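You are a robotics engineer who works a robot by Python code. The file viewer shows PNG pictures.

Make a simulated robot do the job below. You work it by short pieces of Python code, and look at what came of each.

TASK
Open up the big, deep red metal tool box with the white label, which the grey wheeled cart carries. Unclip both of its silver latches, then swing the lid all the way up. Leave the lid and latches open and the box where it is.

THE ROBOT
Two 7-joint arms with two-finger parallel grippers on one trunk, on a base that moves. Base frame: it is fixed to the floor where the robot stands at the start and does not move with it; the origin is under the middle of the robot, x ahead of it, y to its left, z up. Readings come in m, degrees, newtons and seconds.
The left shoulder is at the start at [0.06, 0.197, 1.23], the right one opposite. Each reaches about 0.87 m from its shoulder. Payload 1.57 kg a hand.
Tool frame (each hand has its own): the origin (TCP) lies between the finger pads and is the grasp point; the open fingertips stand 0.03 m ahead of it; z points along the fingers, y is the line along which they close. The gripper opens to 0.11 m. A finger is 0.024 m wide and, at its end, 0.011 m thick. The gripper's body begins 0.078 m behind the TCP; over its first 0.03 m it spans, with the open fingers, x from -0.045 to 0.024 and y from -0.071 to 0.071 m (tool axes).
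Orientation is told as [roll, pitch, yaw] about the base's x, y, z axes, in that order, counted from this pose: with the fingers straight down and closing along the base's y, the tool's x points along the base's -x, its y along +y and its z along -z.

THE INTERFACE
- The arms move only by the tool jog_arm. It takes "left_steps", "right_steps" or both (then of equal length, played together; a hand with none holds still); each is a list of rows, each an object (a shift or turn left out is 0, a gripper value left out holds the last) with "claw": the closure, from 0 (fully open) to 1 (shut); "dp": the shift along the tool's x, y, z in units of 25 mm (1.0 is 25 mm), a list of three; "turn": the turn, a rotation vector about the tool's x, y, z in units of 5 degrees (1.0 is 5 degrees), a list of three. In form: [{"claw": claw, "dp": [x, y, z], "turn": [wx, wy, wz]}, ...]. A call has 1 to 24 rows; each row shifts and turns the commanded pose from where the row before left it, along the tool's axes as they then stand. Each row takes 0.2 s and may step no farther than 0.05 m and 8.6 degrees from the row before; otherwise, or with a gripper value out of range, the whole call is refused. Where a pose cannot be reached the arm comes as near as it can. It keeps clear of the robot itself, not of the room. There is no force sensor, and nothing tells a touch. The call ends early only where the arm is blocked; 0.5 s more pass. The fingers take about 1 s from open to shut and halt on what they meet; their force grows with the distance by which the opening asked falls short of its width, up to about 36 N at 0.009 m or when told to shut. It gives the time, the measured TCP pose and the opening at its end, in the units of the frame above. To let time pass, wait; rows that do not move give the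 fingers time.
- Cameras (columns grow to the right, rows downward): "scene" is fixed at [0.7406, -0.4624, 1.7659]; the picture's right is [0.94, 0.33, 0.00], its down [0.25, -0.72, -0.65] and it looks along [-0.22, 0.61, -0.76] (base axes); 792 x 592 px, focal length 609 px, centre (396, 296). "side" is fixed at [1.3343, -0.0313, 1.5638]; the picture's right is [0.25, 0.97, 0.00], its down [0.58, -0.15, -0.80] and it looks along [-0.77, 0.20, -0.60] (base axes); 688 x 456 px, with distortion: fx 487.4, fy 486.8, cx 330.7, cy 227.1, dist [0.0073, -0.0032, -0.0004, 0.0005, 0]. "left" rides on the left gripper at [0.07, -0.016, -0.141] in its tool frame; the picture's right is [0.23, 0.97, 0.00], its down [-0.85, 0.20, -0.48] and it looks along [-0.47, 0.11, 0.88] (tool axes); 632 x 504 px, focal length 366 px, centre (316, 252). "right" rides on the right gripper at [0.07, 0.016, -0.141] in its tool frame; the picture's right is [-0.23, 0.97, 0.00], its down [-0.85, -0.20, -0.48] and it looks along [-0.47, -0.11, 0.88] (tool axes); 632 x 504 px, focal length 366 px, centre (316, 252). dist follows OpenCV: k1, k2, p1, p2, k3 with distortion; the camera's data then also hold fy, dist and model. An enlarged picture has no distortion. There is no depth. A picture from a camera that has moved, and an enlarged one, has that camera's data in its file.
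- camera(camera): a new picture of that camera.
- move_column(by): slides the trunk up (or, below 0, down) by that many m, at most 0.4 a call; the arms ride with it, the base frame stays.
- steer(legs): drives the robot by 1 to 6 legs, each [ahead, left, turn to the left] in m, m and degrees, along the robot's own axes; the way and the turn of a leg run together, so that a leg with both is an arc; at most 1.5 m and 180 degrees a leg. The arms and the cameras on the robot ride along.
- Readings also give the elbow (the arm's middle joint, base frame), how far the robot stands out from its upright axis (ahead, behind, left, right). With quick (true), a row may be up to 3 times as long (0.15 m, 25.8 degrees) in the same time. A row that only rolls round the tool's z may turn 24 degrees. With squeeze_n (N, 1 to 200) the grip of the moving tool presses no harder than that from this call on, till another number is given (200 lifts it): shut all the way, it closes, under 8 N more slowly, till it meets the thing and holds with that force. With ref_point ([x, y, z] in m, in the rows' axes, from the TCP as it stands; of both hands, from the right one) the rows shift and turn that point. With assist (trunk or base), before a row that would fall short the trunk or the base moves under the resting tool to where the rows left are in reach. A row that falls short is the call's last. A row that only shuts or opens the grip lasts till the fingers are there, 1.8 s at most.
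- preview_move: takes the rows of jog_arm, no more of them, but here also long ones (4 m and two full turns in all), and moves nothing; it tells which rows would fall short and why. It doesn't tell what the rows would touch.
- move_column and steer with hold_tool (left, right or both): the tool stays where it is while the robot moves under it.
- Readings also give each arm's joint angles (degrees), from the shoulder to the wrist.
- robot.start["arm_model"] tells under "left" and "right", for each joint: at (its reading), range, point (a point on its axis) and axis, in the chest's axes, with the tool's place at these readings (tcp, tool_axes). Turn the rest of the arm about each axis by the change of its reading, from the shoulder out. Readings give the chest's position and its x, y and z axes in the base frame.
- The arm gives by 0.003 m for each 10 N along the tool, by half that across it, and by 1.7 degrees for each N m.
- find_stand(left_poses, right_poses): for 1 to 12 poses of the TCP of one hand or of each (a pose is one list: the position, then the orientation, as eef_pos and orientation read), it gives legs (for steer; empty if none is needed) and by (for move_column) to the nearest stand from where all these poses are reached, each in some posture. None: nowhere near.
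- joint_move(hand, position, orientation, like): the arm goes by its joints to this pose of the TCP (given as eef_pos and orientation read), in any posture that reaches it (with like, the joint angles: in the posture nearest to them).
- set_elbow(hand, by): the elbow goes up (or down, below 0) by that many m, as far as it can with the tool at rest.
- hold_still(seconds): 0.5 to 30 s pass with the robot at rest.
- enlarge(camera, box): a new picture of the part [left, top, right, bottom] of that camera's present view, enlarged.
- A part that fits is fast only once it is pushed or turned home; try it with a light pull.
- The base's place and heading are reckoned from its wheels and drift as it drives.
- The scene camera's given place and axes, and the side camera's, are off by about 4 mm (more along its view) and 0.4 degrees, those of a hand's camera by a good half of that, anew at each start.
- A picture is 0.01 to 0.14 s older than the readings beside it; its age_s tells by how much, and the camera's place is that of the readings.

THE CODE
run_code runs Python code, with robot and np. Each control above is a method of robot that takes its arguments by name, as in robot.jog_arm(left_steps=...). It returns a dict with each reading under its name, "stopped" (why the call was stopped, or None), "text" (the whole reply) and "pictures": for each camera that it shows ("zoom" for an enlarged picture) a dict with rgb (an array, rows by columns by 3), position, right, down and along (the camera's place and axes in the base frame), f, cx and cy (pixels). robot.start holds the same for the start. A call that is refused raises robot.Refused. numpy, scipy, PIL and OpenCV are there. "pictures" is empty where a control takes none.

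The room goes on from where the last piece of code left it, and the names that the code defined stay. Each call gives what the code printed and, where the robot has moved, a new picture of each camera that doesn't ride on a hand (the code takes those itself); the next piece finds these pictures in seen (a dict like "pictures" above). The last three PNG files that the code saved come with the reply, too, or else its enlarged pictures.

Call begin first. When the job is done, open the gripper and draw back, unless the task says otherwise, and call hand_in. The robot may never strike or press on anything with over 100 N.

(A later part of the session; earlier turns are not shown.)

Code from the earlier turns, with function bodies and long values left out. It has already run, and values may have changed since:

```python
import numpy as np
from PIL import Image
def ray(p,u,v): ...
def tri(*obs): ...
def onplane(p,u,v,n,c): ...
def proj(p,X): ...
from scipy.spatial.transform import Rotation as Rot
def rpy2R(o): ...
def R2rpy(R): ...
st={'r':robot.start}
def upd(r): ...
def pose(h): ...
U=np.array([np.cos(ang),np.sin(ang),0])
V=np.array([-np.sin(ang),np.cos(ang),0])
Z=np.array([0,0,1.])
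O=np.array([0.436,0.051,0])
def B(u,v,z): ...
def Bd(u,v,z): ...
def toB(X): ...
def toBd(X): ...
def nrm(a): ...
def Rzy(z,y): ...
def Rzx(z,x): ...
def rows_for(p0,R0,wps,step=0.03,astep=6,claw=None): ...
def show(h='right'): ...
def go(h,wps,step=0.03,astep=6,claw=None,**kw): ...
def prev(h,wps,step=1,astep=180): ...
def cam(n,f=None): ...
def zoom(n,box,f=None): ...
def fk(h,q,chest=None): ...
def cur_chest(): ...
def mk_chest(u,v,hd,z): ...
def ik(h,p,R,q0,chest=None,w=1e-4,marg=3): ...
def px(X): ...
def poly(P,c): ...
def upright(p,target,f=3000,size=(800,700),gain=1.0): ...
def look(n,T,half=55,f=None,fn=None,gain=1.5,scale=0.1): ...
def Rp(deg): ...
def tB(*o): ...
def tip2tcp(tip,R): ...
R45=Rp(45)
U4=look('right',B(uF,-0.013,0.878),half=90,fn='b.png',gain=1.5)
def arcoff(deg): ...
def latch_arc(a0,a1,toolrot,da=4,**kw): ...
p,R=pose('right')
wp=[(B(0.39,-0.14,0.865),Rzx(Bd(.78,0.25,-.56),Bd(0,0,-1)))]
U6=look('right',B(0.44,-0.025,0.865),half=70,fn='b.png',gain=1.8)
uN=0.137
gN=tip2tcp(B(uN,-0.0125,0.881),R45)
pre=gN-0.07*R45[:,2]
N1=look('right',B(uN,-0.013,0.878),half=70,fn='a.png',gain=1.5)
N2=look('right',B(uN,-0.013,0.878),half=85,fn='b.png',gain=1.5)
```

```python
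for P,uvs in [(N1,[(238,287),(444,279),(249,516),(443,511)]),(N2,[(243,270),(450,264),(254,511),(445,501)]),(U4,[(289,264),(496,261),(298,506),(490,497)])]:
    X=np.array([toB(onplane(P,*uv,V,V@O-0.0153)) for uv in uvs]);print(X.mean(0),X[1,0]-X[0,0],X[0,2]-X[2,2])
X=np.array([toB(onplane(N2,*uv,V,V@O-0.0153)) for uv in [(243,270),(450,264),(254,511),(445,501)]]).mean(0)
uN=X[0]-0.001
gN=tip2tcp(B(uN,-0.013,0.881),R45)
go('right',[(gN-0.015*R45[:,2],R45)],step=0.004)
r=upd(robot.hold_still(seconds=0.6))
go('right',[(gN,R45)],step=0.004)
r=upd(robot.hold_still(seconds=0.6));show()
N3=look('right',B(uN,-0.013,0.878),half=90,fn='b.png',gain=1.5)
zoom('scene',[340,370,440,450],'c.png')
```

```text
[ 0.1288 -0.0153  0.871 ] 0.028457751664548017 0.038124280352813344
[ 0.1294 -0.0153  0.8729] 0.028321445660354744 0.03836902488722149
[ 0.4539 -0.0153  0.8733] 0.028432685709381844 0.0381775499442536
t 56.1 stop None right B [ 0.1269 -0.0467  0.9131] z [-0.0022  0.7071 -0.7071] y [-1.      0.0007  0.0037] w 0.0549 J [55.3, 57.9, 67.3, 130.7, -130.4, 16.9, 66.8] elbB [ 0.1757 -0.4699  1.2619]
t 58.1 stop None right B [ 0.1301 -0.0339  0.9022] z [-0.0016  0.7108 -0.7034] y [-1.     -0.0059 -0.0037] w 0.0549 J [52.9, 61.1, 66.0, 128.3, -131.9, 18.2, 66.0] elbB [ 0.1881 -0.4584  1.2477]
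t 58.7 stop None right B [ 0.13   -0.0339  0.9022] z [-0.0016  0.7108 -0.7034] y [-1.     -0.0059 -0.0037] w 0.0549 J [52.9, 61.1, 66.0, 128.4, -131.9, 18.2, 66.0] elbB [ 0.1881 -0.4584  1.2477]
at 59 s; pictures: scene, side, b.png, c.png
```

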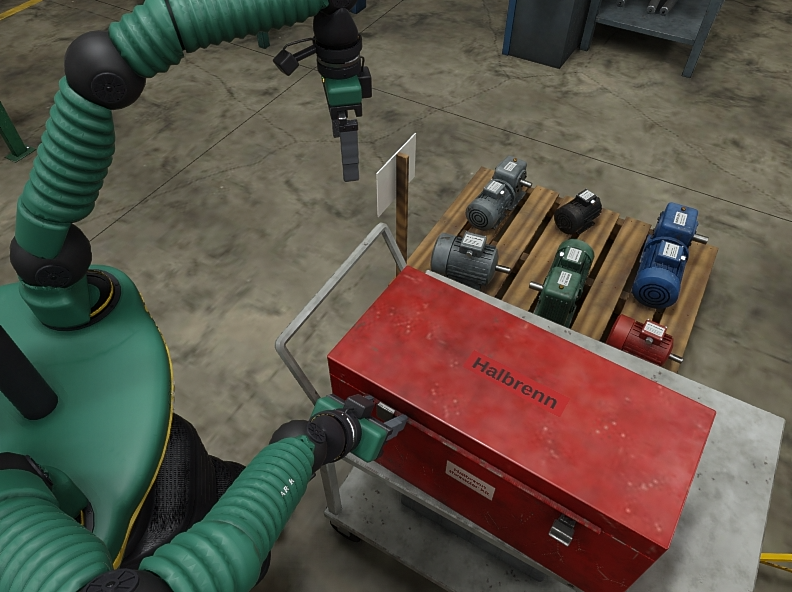

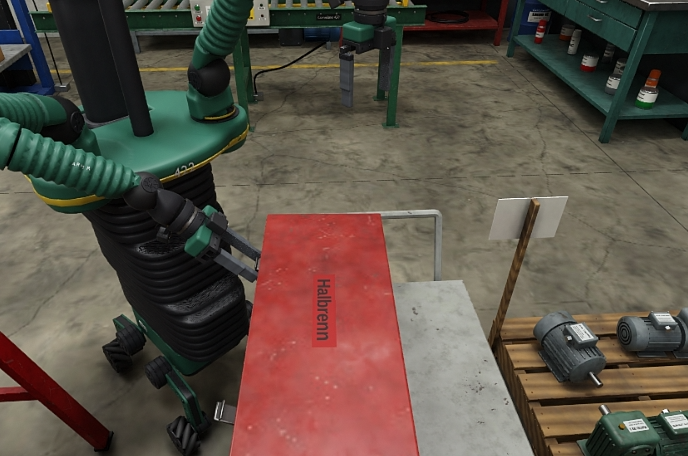

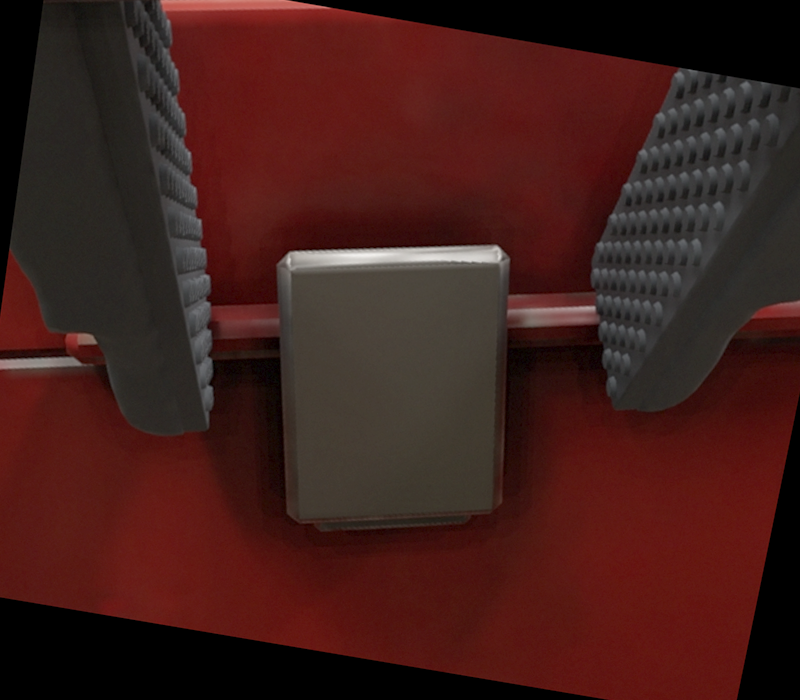

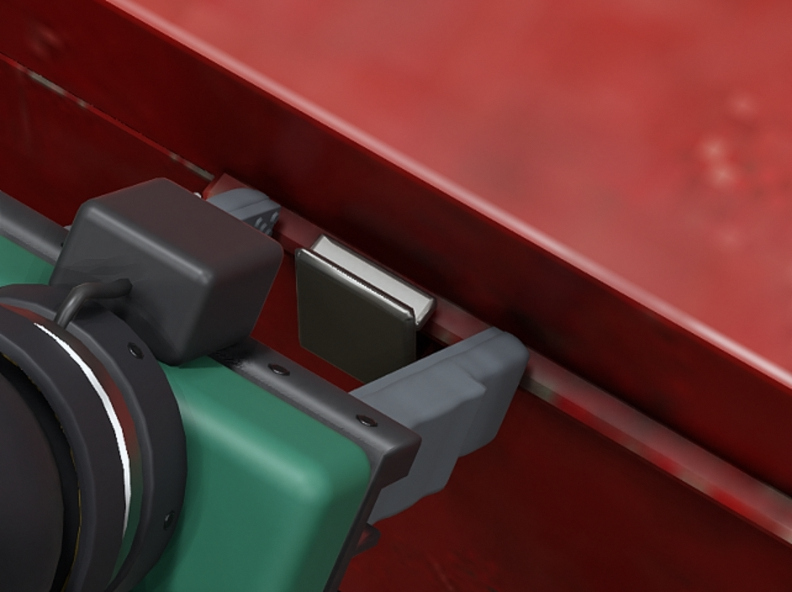

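```python
p,R=pose('right')
go('right',[(p-0.0015*U,R)])
r=upd(robot.jog_arm(right_steps=[{'claw':1.0}],squeeze_n=25));show()
r=upd(robot.hold_still(seconds=0.5))
if st['r']['right_width']>0.028:
    latch_arc(0,54,12,da=3)
r=upd(robot.hold_still(seconds=0.6));show()
N4=look('right',B(uN,-0.03,0.865),half=90,fn='b.png',gain=1.5)
zoom('side',[215,240,285,295],'c.png')
zoom('scene',[340,370,440,450],'a.png')
```

```text
t 59.2 stop None right B [ 0.1274 -0.0336  0.9011] z [-0.0016  0.7108 -0.7034] y [-1.     -0.0059 -0.0037] w 0.0549 J [52.8, 61.4, 66.3, 128.6, -132.1, 18.8, 66.2] elbB [ 0.1854 -0.4578  1.2456]
t 60.8 stop None right B [ 0.1276 -0.0336  0.9012] z [-0.0015  0.7034 -0.7108] y [-1.     -0.0059 -0.0037] w 0.0319 J [52.3, 60.3, 65.9, 128.4, -131.0, 18.3, 66.0] elbB [ 0.1876 -0.4567  1.2522]
t 65.4 stop None right B [ 0.1282 -0.0613  0.8796] z [-0.0061  0.8452 -0.5343] y [-1.     -0.0084 -0.0019] w 0.0319 J [70.3, 89.8, 69.3, 134.2, -148.2, 25.6, 51.7] elbB [ 0.2017 -0.5584  1.0995]
aim [ 0.1276 -0.0617  0.8782]
t 66.0 stop None right B [ 0.1281 -0.0614  0.8794] z [-0.0026  0.8453 -0.5343] y [-1.     -0.0054 -0.0037] w 0.0319 J [70.4, 89.9, 69.2, 134.2, -148.3, 25.6, 51.6] elbB [ 0.2    -0.5579  1.0969]
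at 66 s; pictures: scene, side, b.png, c.png, a.png
```

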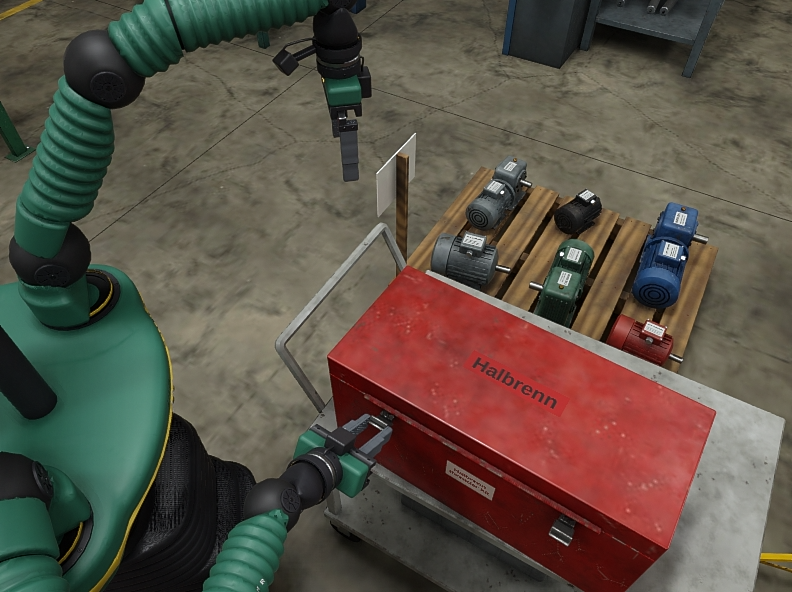

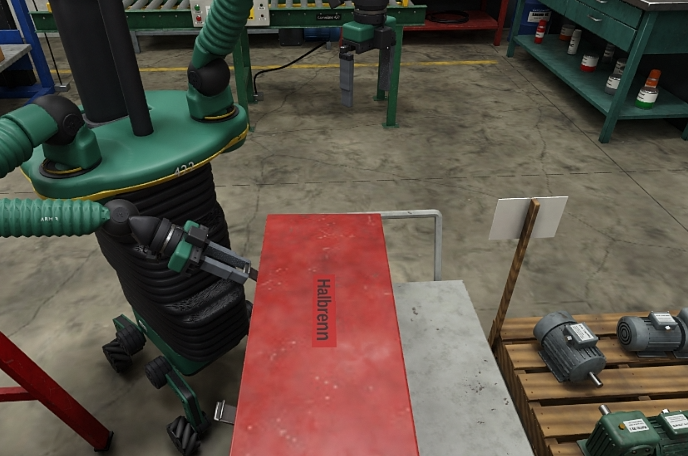

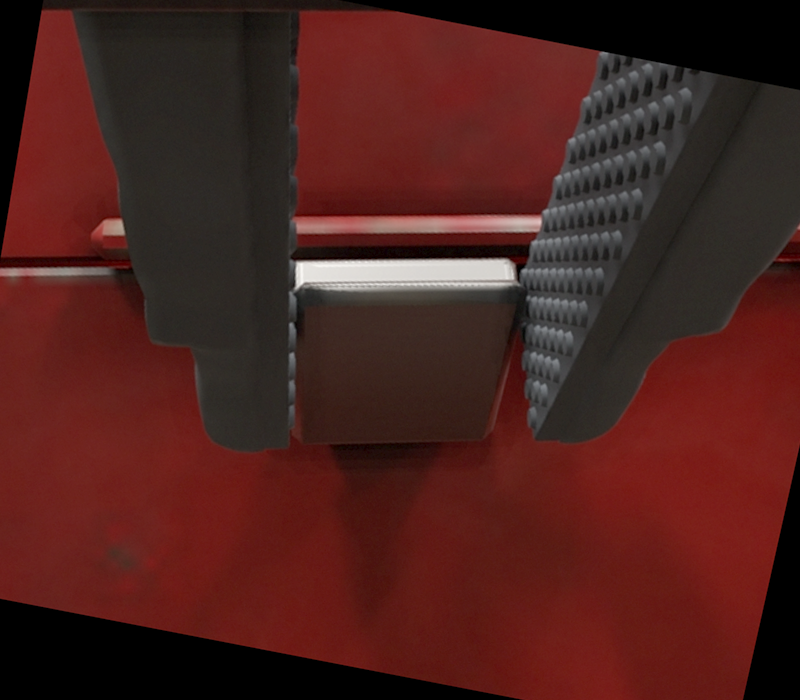

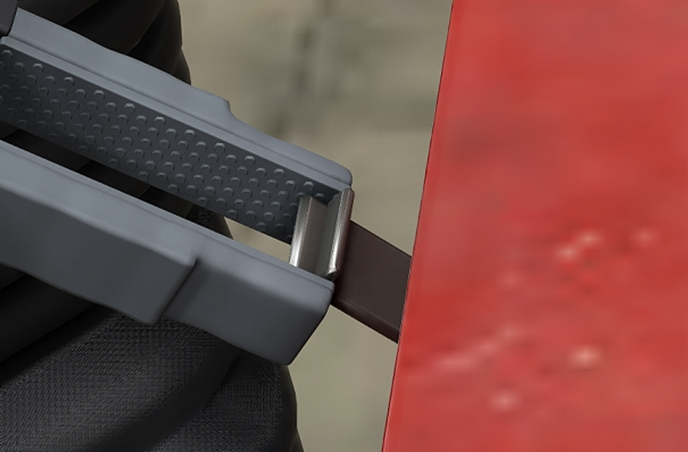

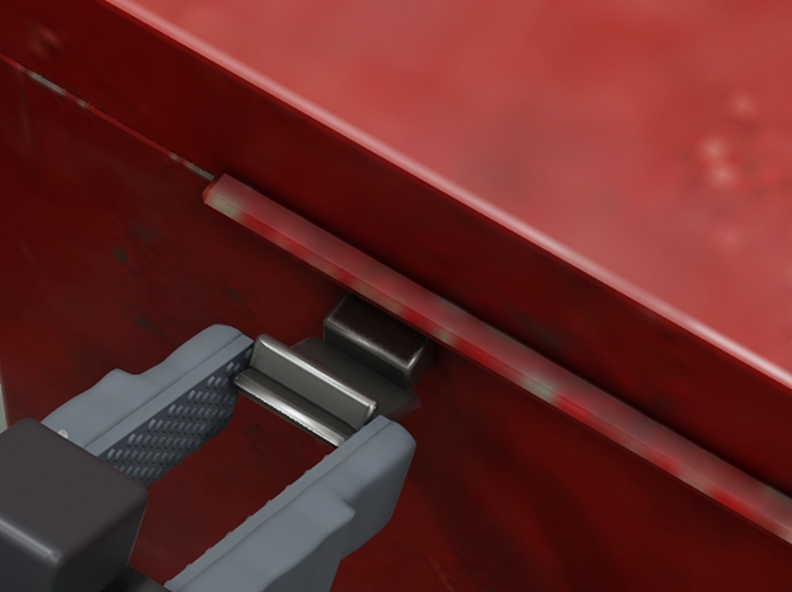

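```python
r=upd(robot.jog_arm(right_steps=[{'claw':0.62}]))
p,R=pose('right')
go('right',[(p+0.008*R[:,2]+0.001*Z,R)],step=0.004)
r=upd(robot.jog_arm(right_steps=[{'claw':1.0}],squeeze_n=12));show()
ims=[zoom('scene',[355,395,415,440])['rgb']]
for a0,a1 in [(52,60),(60,67),(67,74)]:
    latch_arc(a0,a1,0,da=2.5)
    r=upd(robot.hold_still(seconds=0.5));show()
    ims.append(zoom('scene',[355,395,415,440])['rgb'])
Image.fromarray(np.vstack([np.hstack(ims[:2]),np.hstack(ims[2:])])).resize((1188,888)).save('a.png')
```

```text
t 67.6 stop None right B [ 0.1295 -0.0554  0.8738] z [ 0.      0.8415 -0.5402] y [-1.     -0.0048 -0.0075] w 0.0421 J [69.0, 90.6, 69.0, 133.1, -148.6, 26.3, 51.5] elbB [ 0.202  -0.5485  1.0967]
t 68.8 stop None right B [ 0.1273 -0.0555  0.8756] z [-0.0025  0.8387 -0.5446] y [-1.     -0.0055 -0.0038] w 0.0319 J [68.8, 90.4, 69.1, 133.0, -148.1, 26.2, 51.6] elbB [ 0.2035 -0.5502  1.0964]
t 69.9 stop None right B [ 0.1259 -0.0575  0.8713] z [-0.0011  0.8434 -0.5373] y [-1.     -0.0037 -0.0038] w 0.0322 J [69.4, 91.4, 68.6, 133.2, -149.2, 26.2, 51.3] elbB [ 0.2013 -0.5512  1.0917]
aim [ 0.1273 -0.0575  0.8711]
t 70.4 stop None right B [ 0.1259 -0.0575  0.8713] z [ 0.0024  0.8434 -0.5373] y [-1.     -0.0008 -0.0056] w 0.0315 J [69.4, 91.3, 68.6, 133.1, -149.1, 26.1, 51.2] elbB [ 0.2013 -0.5512  1.0917]
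t 71.1 stop None right B [ 0.1267 -0.0571  0.8693] z [ 0.0026  0.8434 -0.5373] y [-1.     -0.001  -0.0066] w 0.0315 J [70.3, 93.2, 69.3, 133.2, -146.7, 27.0, 47.4] elbB [ 0.1997 -0.5562  1.0804]
aim [ 0.1259 -0.0587  0.8672]
t 71.6 stop None right B [ 0.1267 -0.0571  0.8693] z [ 0.0041  0.8434 -0.5373] y [-1.      0.0007 -0.0066] w 0.0315 J [70.3, 93.2, 69.3, 133.2, -146.7, 27.0, 47.4] elbB [ 0.1997 -0.5562  1.0804]
t 72.6 stop None right B [ 0.1272 -0.0576  0.8668] z [-0.0021  0.8481 -0.5299] y [-1.     -0.006  -0.0055] w 0.032 J [70.7, 94.0, 68.9, 133.0, -147.5, 26.7, 47.1] elbB [ 0.2007 -0.5589  1.0722]
aim [ 0.1267 -0.0578  0.8651]
t 73.1 stop None right B [ 0.1272 -0.0576  0.8665] z [-0.0021  0.849  -0.5284] y [-1.     -0.0059 -0.0055] w 0.0319 J [70.7, 94.0, 68.8, 132.9, -147.5, 26.7, 47.1] elbB [ 0.2007 -0.5589  1.0722]
at 73 s; pictures: scene, side, a.png
```

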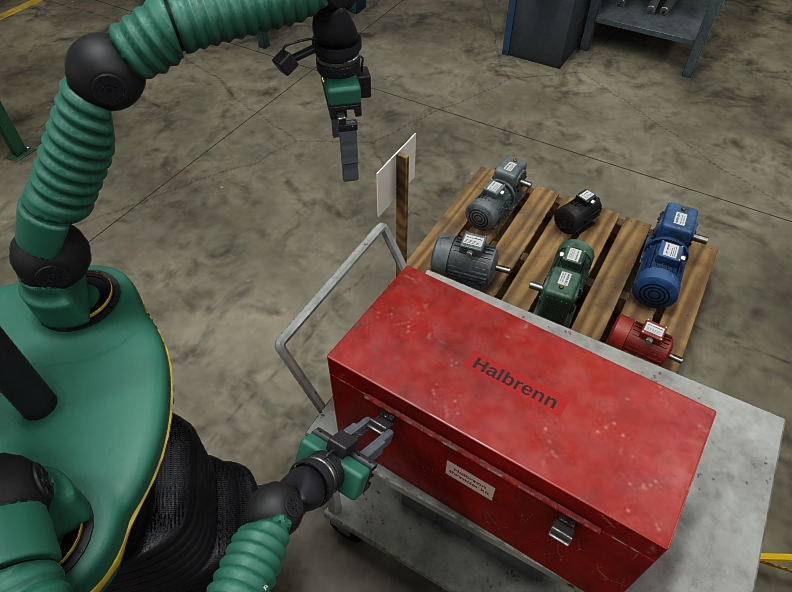

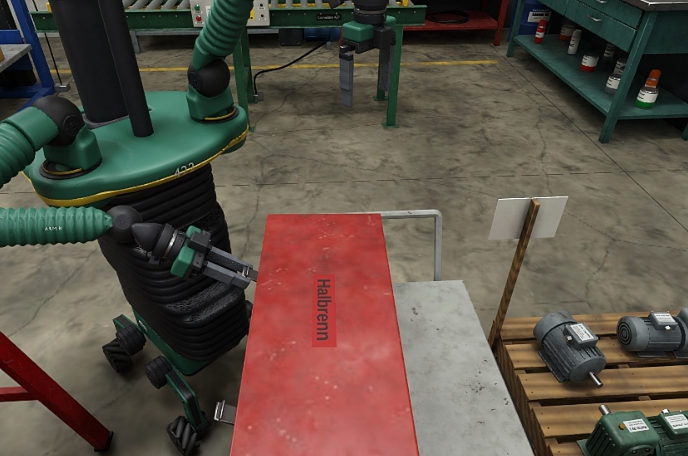

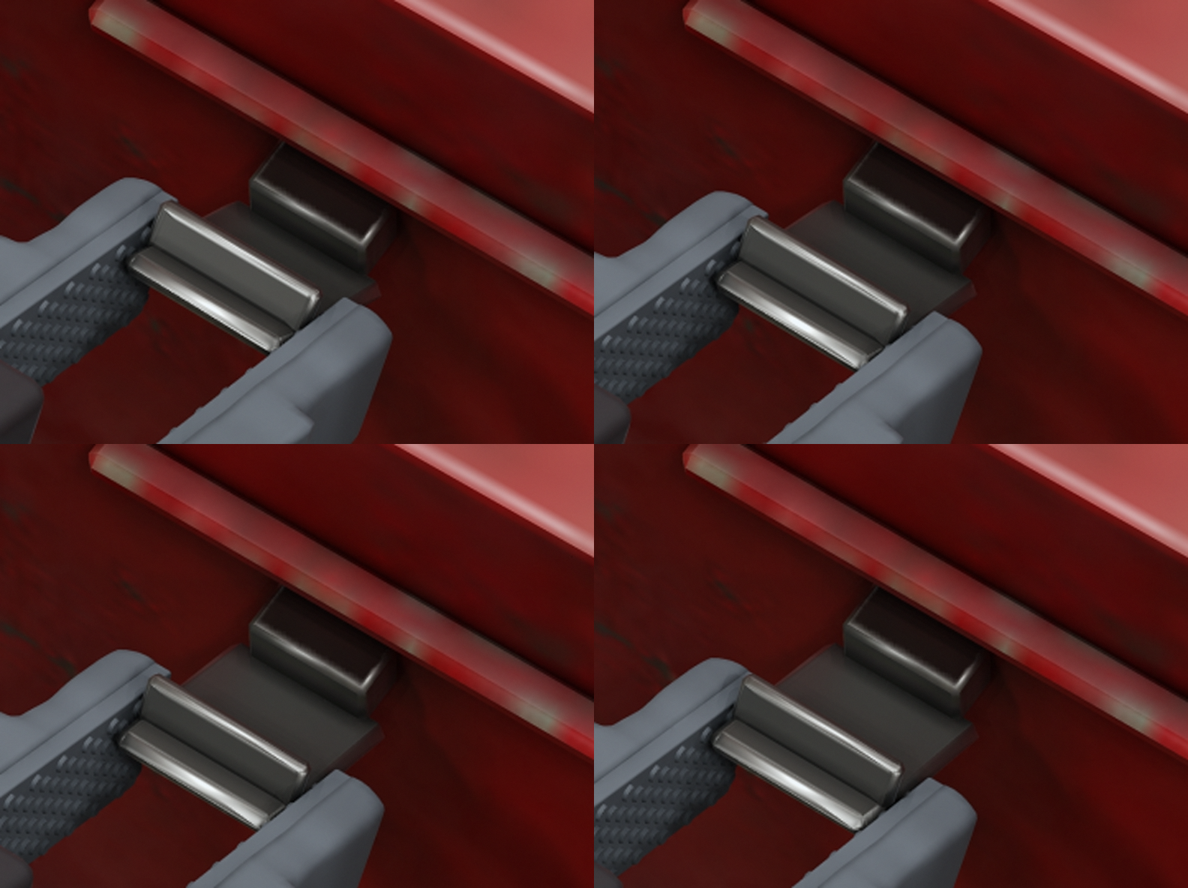

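```python
r=upd(robot.jog_arm(right_steps=[{'claw':0.5}]))
p,R=pose('right')
go('right',[(p+Bd(0,-0.04,0.02),R),(B(0.27,-0.11,0.90),Rp(25))],step=0.015)
HV,HZ=0.252,0.8735
def lidT(deg,X,R=None):
    Q=Rot.from_rotvec(-U*np.radians(deg)).as_matrix();h=B(0,HV,HZ)
    return (h+Q@(X-h)) if R is None else (h+Q@(X-h),Q@R)
print(toB(lidT(30,B(0,0,0.88))))
qr=st['r']['right_joint angles']
for s in (1,-1):
    Rl=Rzy(V,s*Z);q=qr
    print('right y',s,'cam side',toBd(Rl[:,0]))
    for a in (0,15,30):
        q,e,an=ik('right',*lidT(a,B(0.29,-0.032,0.878),Rl),q);print(a,q.round(),round(e,3),round(an,1),toB(fk('right',q)[2][3]))
rng=np.random.default_rng(0)
for s in (1,-1):
    Rl=Rzy(U,s*Z)
    print('left y',s,'cam side',toBd(Rl[:,0]))
    for q0 in ([0,40,0,120,90,80,0],[0,40,0,120,-90,-80,0],[30,60,40,120,-90,90,90],[30,60,-40,120,90,-90,-90]):
        q=q0;out=[]
        for a in (25,50,75,100,120):
            q,e,an=ik('left',*lidT(a,B(0.0,0.05,0.897),Rl),q);out.append((a,q.round().astype(int).tolist(),round(e,3)))
        print(out)
```

```text
t 77.3 stop None right B [ 0.2703 -0.1101  0.8996] z [-0.0054  0.9063 -0.4226] y [-1.     -0.0063 -0.0007] w 0.0551 J [74.1, 73.7, 59.0, 113.6, -135.5, -13.8, 43.6] elbB [ 0.1828 -0.5768  1.1763]
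[0.     0.037  1.0051]
right y 1 cam side [-1. -0.  0.]
0 [  61.   95.   55.   92. -116.  -36.  105.] 0.0 0.0 [ 0.2096 -0.5152  1.0591]
15 [  60.   74.   59.  103. -109.  -21.  116.] 0.0 0.0 [ 0.2071 -0.5077  1.1776]
30 [  43.   46.   44.   98. -119.  -25.  155.] 0.0 0.0 [ 0.146  -0.4226  1.3071]
right y -1 cam side [1. 0. 0.]
0 [  70.  113.   72.   92. -161.  -23.  -46.] 0.0 0.0 [ 0.1758 -0.5468  0.9783]
15 [  66.   86.   70.  103. -152.  -10.  -31.] 0.0 0.0 [ 0.2083 -0.5372  1.12  ]
30 [  51.   54.   58.   98. -147.  -17.   -5.] 0.0 0.0 [ 0.1699 -0.455   1.2774]
left y 1 cam side [ 0.  1. -0.]
[(25, [30, 49, 12, 133, 113, 83, 111], np.float64(0.0)), (50, [34, 39, 13, 125, 108, 77, 153], np.float64(0.0)), (75, [79, 75, 72, 117, 90, 24, 169], np.float64(0.011)), (100, [70, 113, 110, 85, 134, -40, 125], np.float64(0.0)), (120, [60, 111, 113, 61, 143, -51, 131], np.float64(0.0))]
[(25, [9, 49, -9, 133, -60, -97, -62], np.float64(0.0)), (50, [13, 39, -11, 125, -66, -89, -22], np.float64(0.0)), (75, [18, 41, -11, 108, -71, -86, 17], np.float64(0.0)), (100, [24, 53, -10, 85, -73, -85, 53], np.float64(0.0)), (120, [27, 67, -9, 61, -75, -84, 82], np.float64(0.0))]
[(25, [90, 110, 72, 133, -161, 1, -21], np.float64(0.0)), (50, [86, 95, 80, 125, -142, -7, 2], np.float64(0.0)), (75, [79, 80, 76, 108, -134, -24, 32], np.float64(0.0)), (100, [68, 75, 65, 85, -133, -41, 65], np.float64(0.0)), (120, [57, 80, 57, 61, -135, -53, 91], np.float64(0.0))]
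[(25, [-8, 150, -144, 144, 70, -112, -169], np.float64(0.135)), (50, [-6, 146, -144, 144, 63, -112, -169], np.float64(0.116)), (75, [-13, 152, -144, 139, 42, -91, -169], np.float64(0.076)), (100, [-5, 142, -144, 118, 45, -89, -169], np.float64(0.062)), (120, [1, 136, -144, 99, 46, -87, -169], np.float64(0.053))]
left y -1 cam side [-0. -1.  0.]
[(25, [9, 49, -9, 133, 120, 97, -62], np.float64(0.0)), (50, [13, 39, -11, 125, 114, 90, -22], np.float64(0.0)), (75, [18, 41, -11, 108, 109, 86, 17], np.float64(0.0)), (100, [24, 53, -10, 85, 107, 85, 53], np.float64(0.0)), (120, [27, 67, -9, 61, 105, 84, 82], np.float64(0.0))]
[(25, [30, 49, 12, 133, -67, -82, 111], np.float64(0.0)), (50, [39, 40, 17, 125, -73, -75, 152], np.float64(0.0)), (75, [79, 75, 73, 117, -90, -24, 169], np.float64(0.011)), (100, [70, 113, 110, 85, -46, 40, 125], np.float64(0.0)), (120, [60, 111, 113, 61, -37, 51, 131], np.float64(0.0))]
[(25, [88, 104, 69, 133, -81, -6, 82], np.float64(0.0)), (50, [87, 108, 87, 125, -61, 11, 95], np.float64(0.0)), (75, [81, 108, 97, 108, -45, 23, 107], np.float64(0.0)), (100, [72, 107, 102, 85, -32, 36, 117], np.float64(0.0)), (120, [62, 106, 104, 61, -24, 48, 125], np.float64(0.0))]
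[(25, [-61, 133, -78, 133, 49, -112, -133], np.float64(0.0)), (50, [-39, 134, -102, 125, 49, -112, -96], np.float64(0.0)), (75, [-21, 126, -114, 108, 46, -112, -72], np.float64(0.0)), (100, [-8, 117, -115, 85, 38, -110, -59], np.float64(0.0)), (120, [4, 112, -114, 61, 33, -103, -51], np.float64(0.0))]
at 77 s; pictures: scene, side
```

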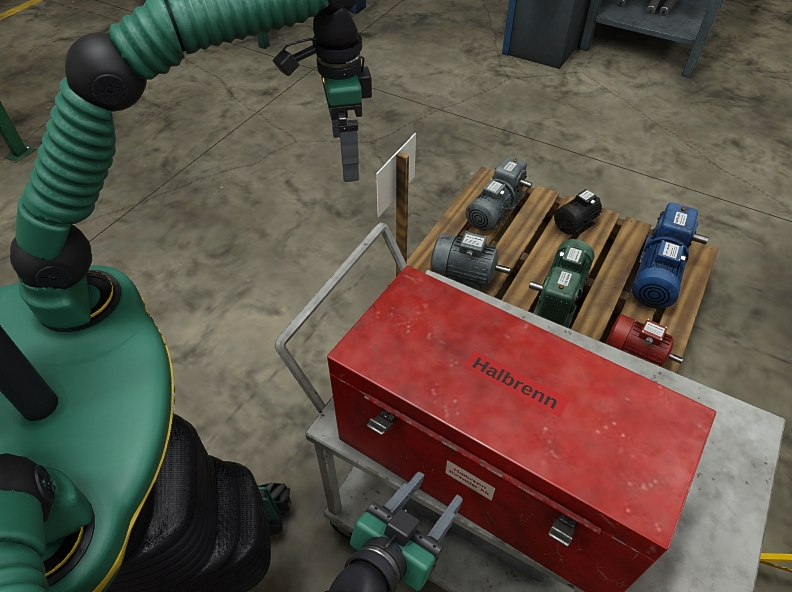

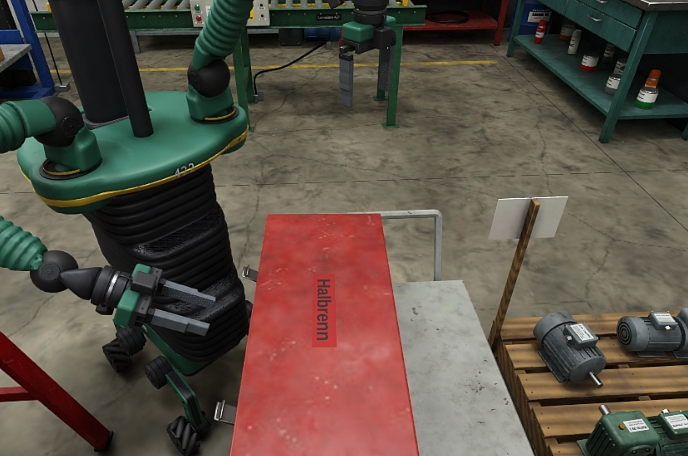

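```python
RLv=Rzx(Bd(0.66,0.0,-0.75),Bd(-1,0,0))
wp=[(B(-0.05,0.33,1.0),RLv)]
prev('left',wp,0.03,6)
go('left',wp)
r=upd(robot.hold_still(seconds=1))
L1=cam('left','left.png')
H1=look('left',B(0.005,0.25,0.885),half=80,fn='a.png',gain=1.4,scale=0.14)
```

```text
every row is in reach
t 80.7 stop None left B [-0.0495  0.3306  1.0002] z [ 0.66    0.0012 -0.7513] y [0.0027 1.     0.0039] w 0.11 J [41.4, 46.3, 23.4, 75.2, 29.4, 50.4, -89.0] elbB [-0.3459  0.0686  1.2998]
at 82 s; pictures: scene, side, left.png, a.png
```

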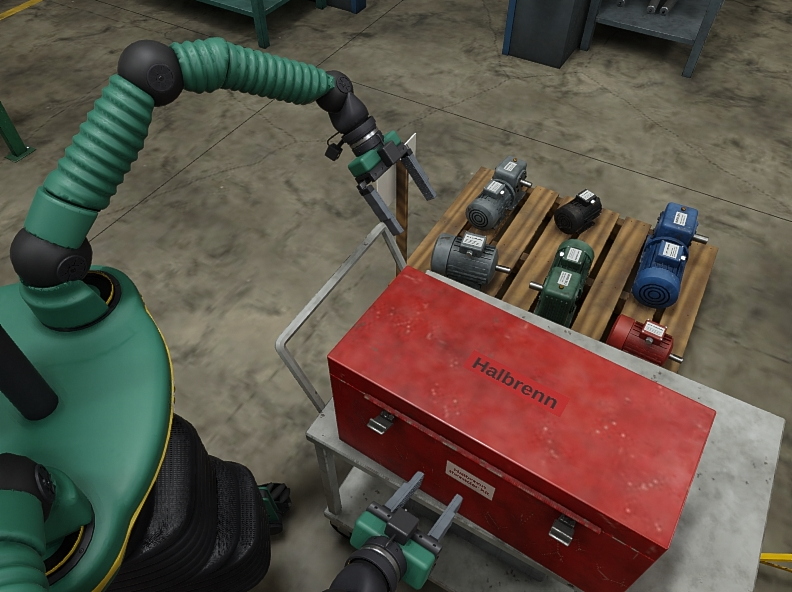

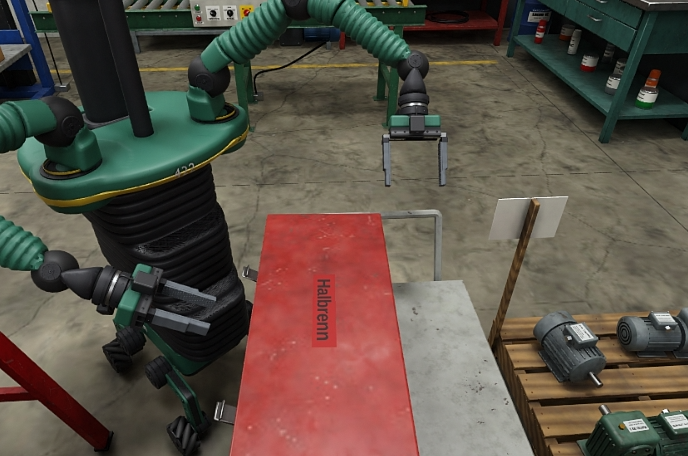

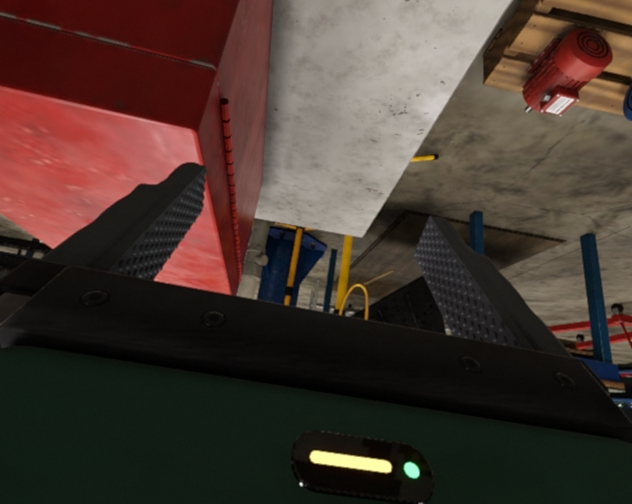

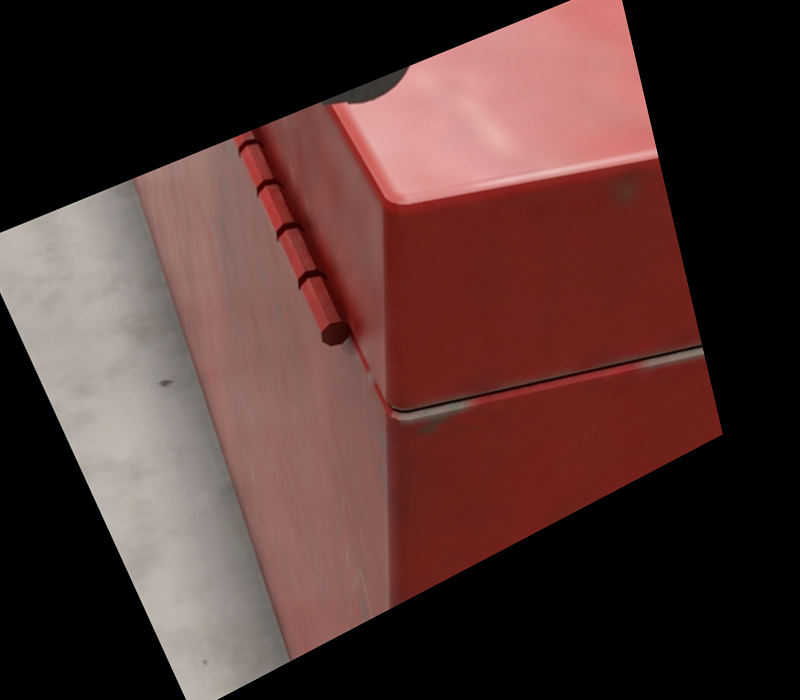

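```python
go('left',[(B(-0.06,0.14,0.99),RLv)])
r=upd(robot.hold_still(seconds=1.2))
H2=look('left',B(0.005,0.25,0.89),half=80,fn='a.png',gain=1.4,scale=0.14)
H3=look('left',B(0.005,0.0,0.89),half=80,fn='b.png',gain=1.4,scale=0.14)
L2=cam('left','left.png')
```

```text
t 83.7 stop None left B [-0.0606  0.1397  0.9895] z [ 0.6587  0.003  -0.7524] y [0.0015 1.     0.0053] w 0.11 J [56.6, 22.4, 42.4, 124.1, 50.5, 28.3, -107.3] elbB [-0.3829 -0.0291  1.3879]
at 85 s; pictures: scene, side, a.png, b.png, left.png
```

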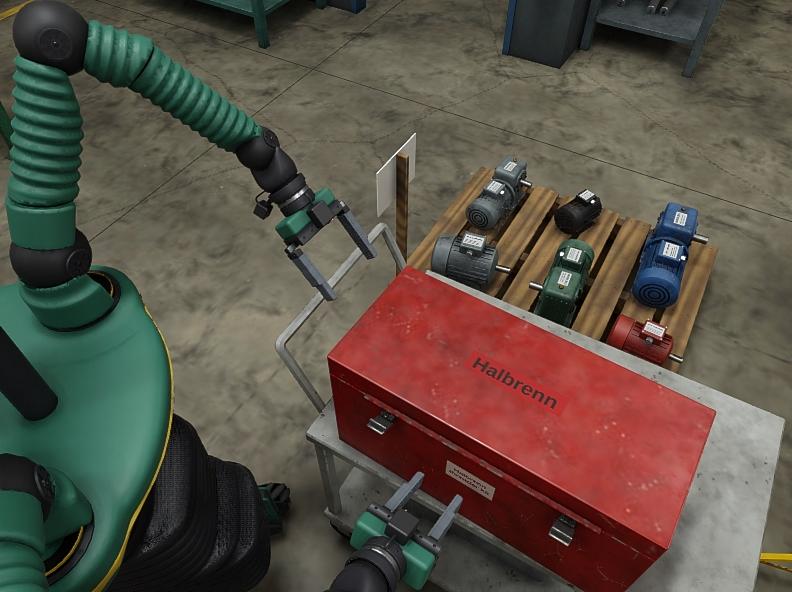

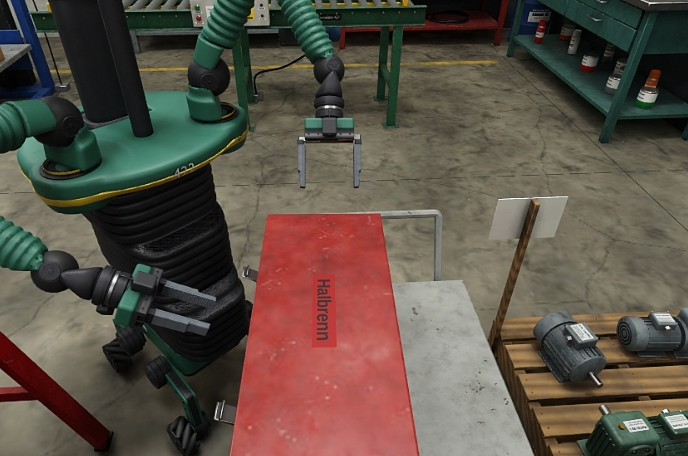

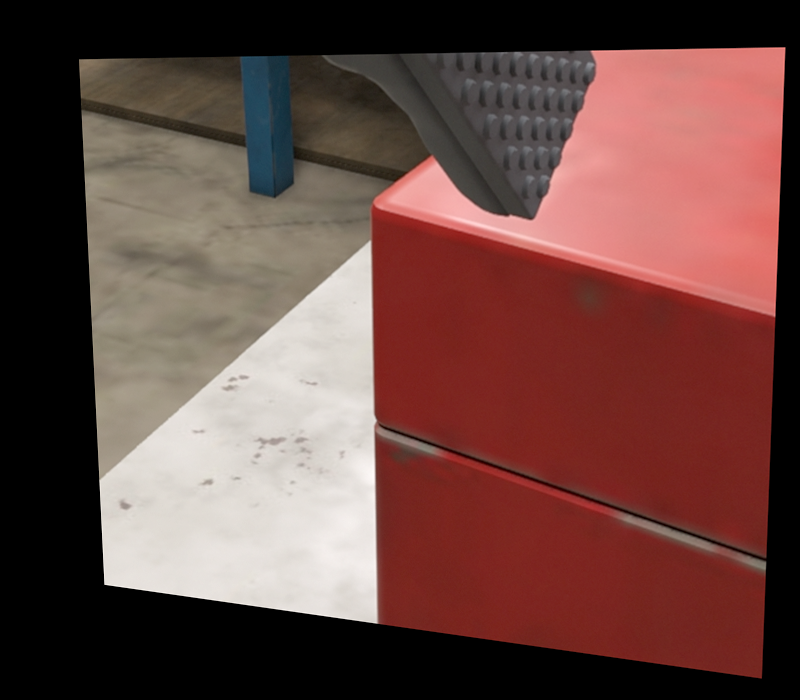

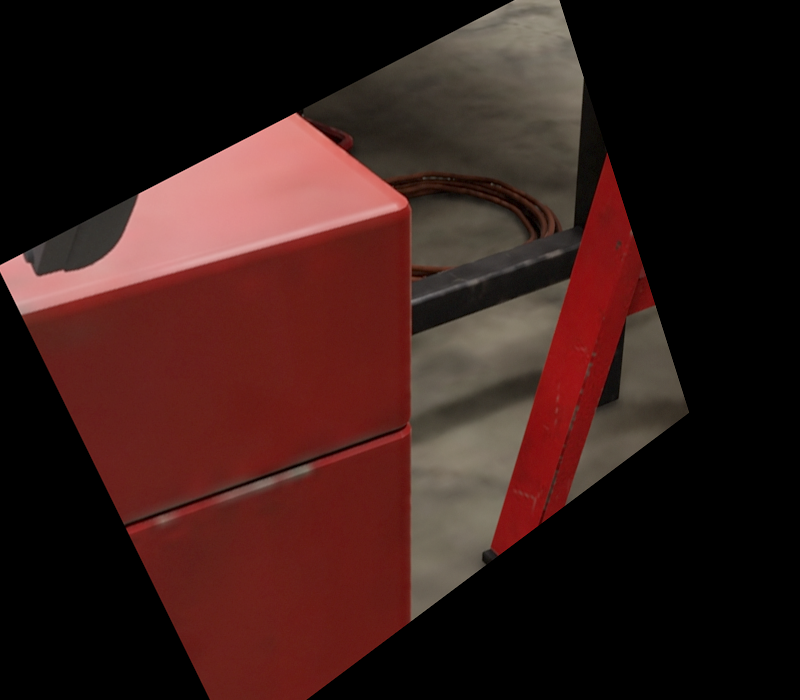

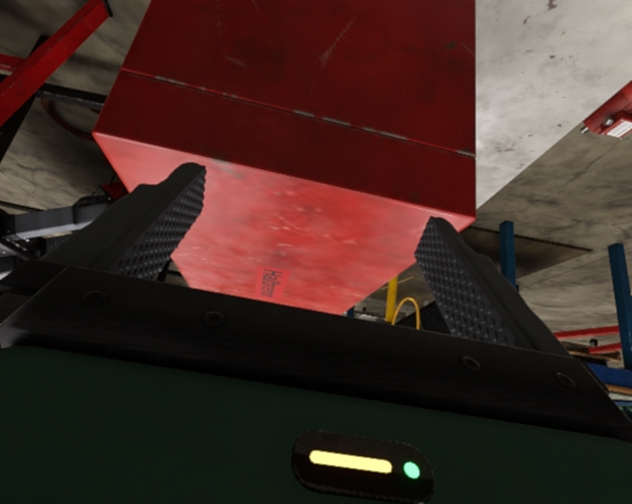

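```python
print('back seam',tB((H1,393,411),(H2,375,422)))
print('back top',tB((H1,390,203),(H2,373,205)))
ub=tB((H1,393,411),(H2,375,422))[0][0]
print('front seam',toB(onplane(H3,410,426,U,U@O+ub)),'front top',toB(onplane(H3,410,203,U,U@O+ub)))
print('hinge',toB(onplane(H1,335,333,Z,tB((H1,393,411),(H2,375,422))[0][2])))
RL=Rzy(V,Z)
wp=[(B(0.29,-0.10,0.885),Rp(5)),(B(0.29,-0.075,0.878),RL)]
prev('right',wp+[(B(0.29,-0.032,0.878),RL)]+[lidT(a,B(0.29,-0.032,0.878),RL) for a in (10,20,30)],0.05,15)
```

```text
back seam (array([0.0001, 0.2531, 0.8739]), [0.0002, 0.0002])
back top (array([0.0007, 0.2533, 0.9235]), [0.0, 0.0])
front seam [0.0001 0.0005 0.8745] front top [0.0001 0.0008 0.9253]
hinge [0.0275 0.2574 0.8739]
every row is in reach
at 85 s; pictures: scene, side
```

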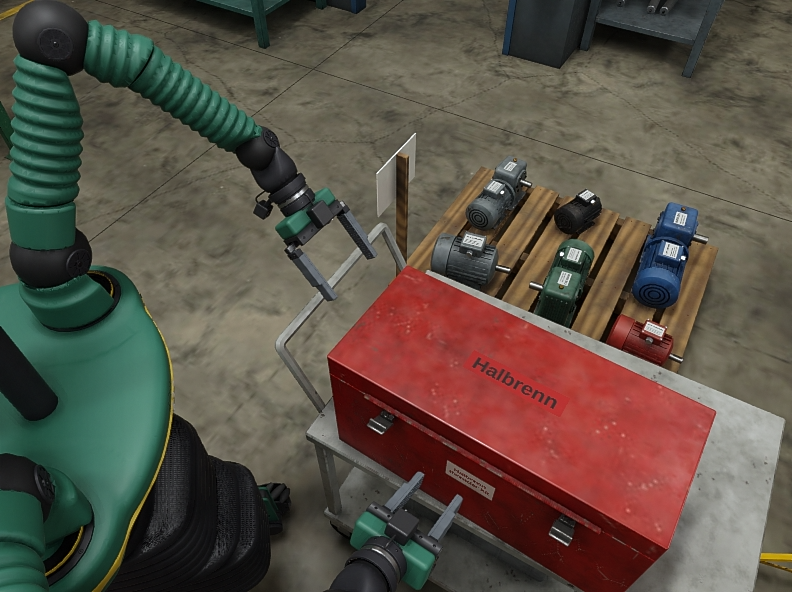

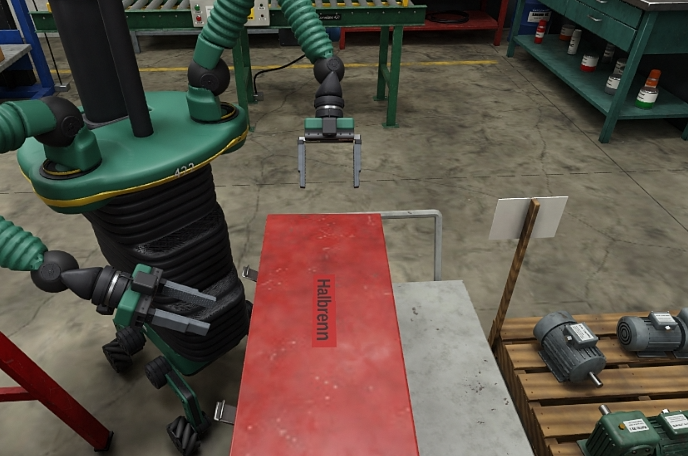

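```python
HV,HZ=0.257,0.874
go('right',wp,claw=0.72)
go('right',[(B(0.29,-0.045,0.878),RL)],step=0.01)
r=upd(robot.hold_still(seconds=0.8));show()
K1=look('right',B(0.29,-0.008,0.878),half=70,fn='a.png',gain=1.6,scale=0.08)
RLL=Rzy(U,-Z)
def lp(a,u=0.0,v=0.05,z=0.899): return lidT(a,B(u,v,z),RLL)
prev('left',[lp(25,-0.07),lp(25)]+[lp(a) for a in range(40,125,15)],0.06,20)
```

```text
t 89.4 stop None right B [ 0.2911 -0.0743  0.8771] z [ 0.0061  1.     -0.0017] y [-0.0017  0.0018  1.    ] w 0.0308 J [65.5, 90.5, 49.0, 96.0, -113.8, -42.0, 103.3] elbB [ 0.2049 -0.537   1.0831]
t 90.6 stop None right B [ 0.2888 -0.0453  0.8785] z [ 0.0044  1.     -0.0017] y [0.     0.0017 1.    ] w 0.0308 J [61.7, 91.7, 50.8, 94.0, -111.3, -40.0, 102.2] elbB [ 0.2094 -0.5193  1.0787]
t 91.4 stop None right B [ 0.2888 -0.0452  0.8784] z [ 0.0044  1.     -0.0017] y [0.     0.0017 1.    ] w 0.0308 J [61.7, 91.7, 50.8, 94.0, -111.3, -40.0, 102.2] elbB [ 0.2094 -0.5193  1.0787]
every row is in reach
at 91 s; pictures: scene, side, a.png
```

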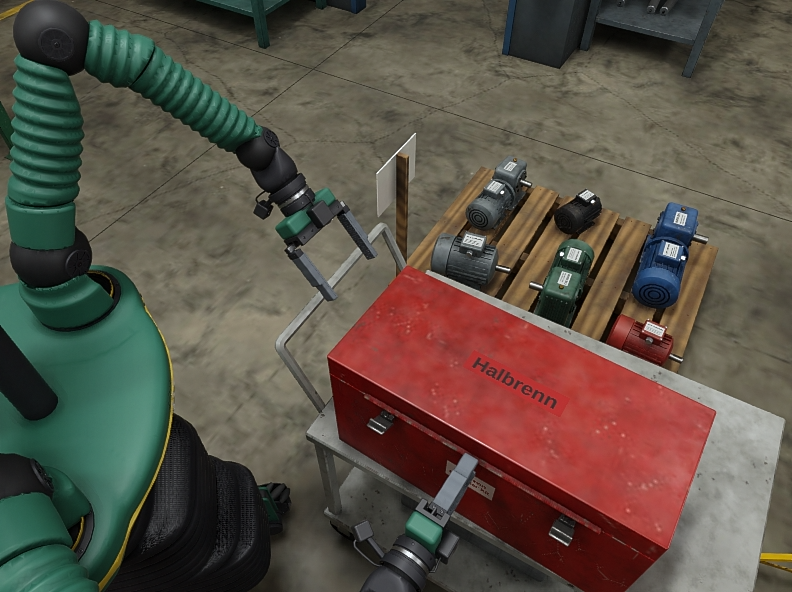

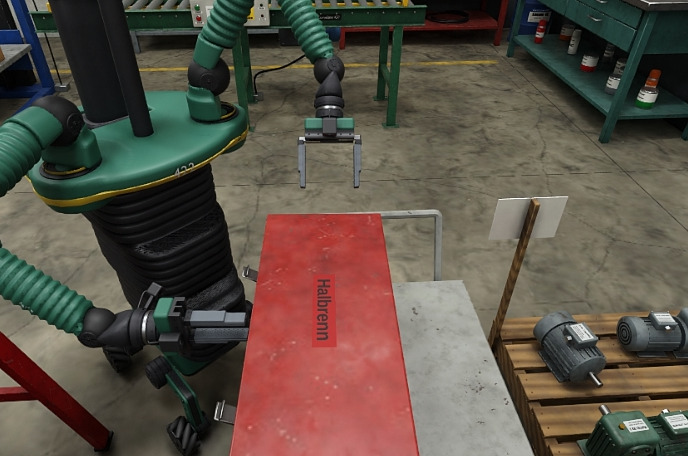

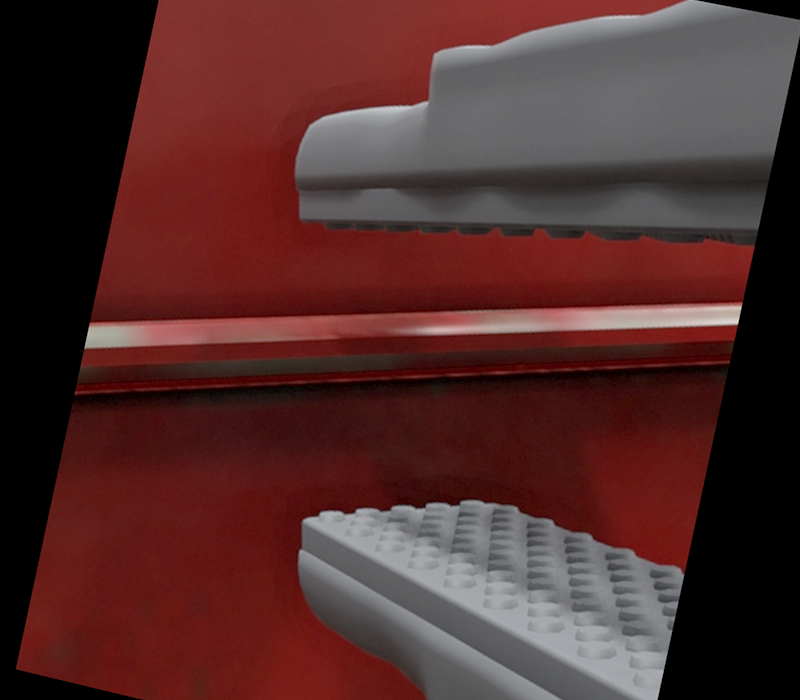

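```python
go('left',[(B(-0.07,0.10,1.02),RLv),lp(25,-0.075)],claw=0.0)
r=upd(robot.hold_still(seconds=1.0))
go('right',[(B(0.289,-0.0325,0.8785),RL)],step=0.003)
r=upd(robot.hold_still(seconds=0.6));show()
K2=look('right',B(0.29,-0.008,0.878),half=70,fn='a.png',gain=1.6,scale=0.08)
cam('left','left.png')
```

```text
t 96.5 stop None left B [-0.0753  0.0805  0.986 ] z [ 1.      0.0001 -0.0016] y [-0.0014 -0.4258 -0.9048] w 0.11 J [70.5, 56.1, 36.2, 138.3, 91.1, 60.5, -72.9] elbB [-0.4721  0.0805  1.2585]
t 99.3 stop None right B [ 0.2895 -0.0332  0.8791] z [-0.0079  1.     -0.0035] y [0.0017 0.0035 1.    ] w 0.0308 J [59.7, 91.7, 51.0, 92.3, -110.9, -40.0, 103.1] elbB [ 0.2124 -0.5059  1.0767]
t 99.9 stop None right B [ 0.2894 -0.0333  0.8791] z [-0.0079  1.     -0.0035] y [0.0017 0.0035 1.    ] w 0.0308 J [59.7, 91.7, 50.9, 92.3, -110.9, -40.0, 103.1] elbB [ 0.2124 -0.5059  1.0767]
at 100 s; pictures: scene, side, a.png, left.png
```

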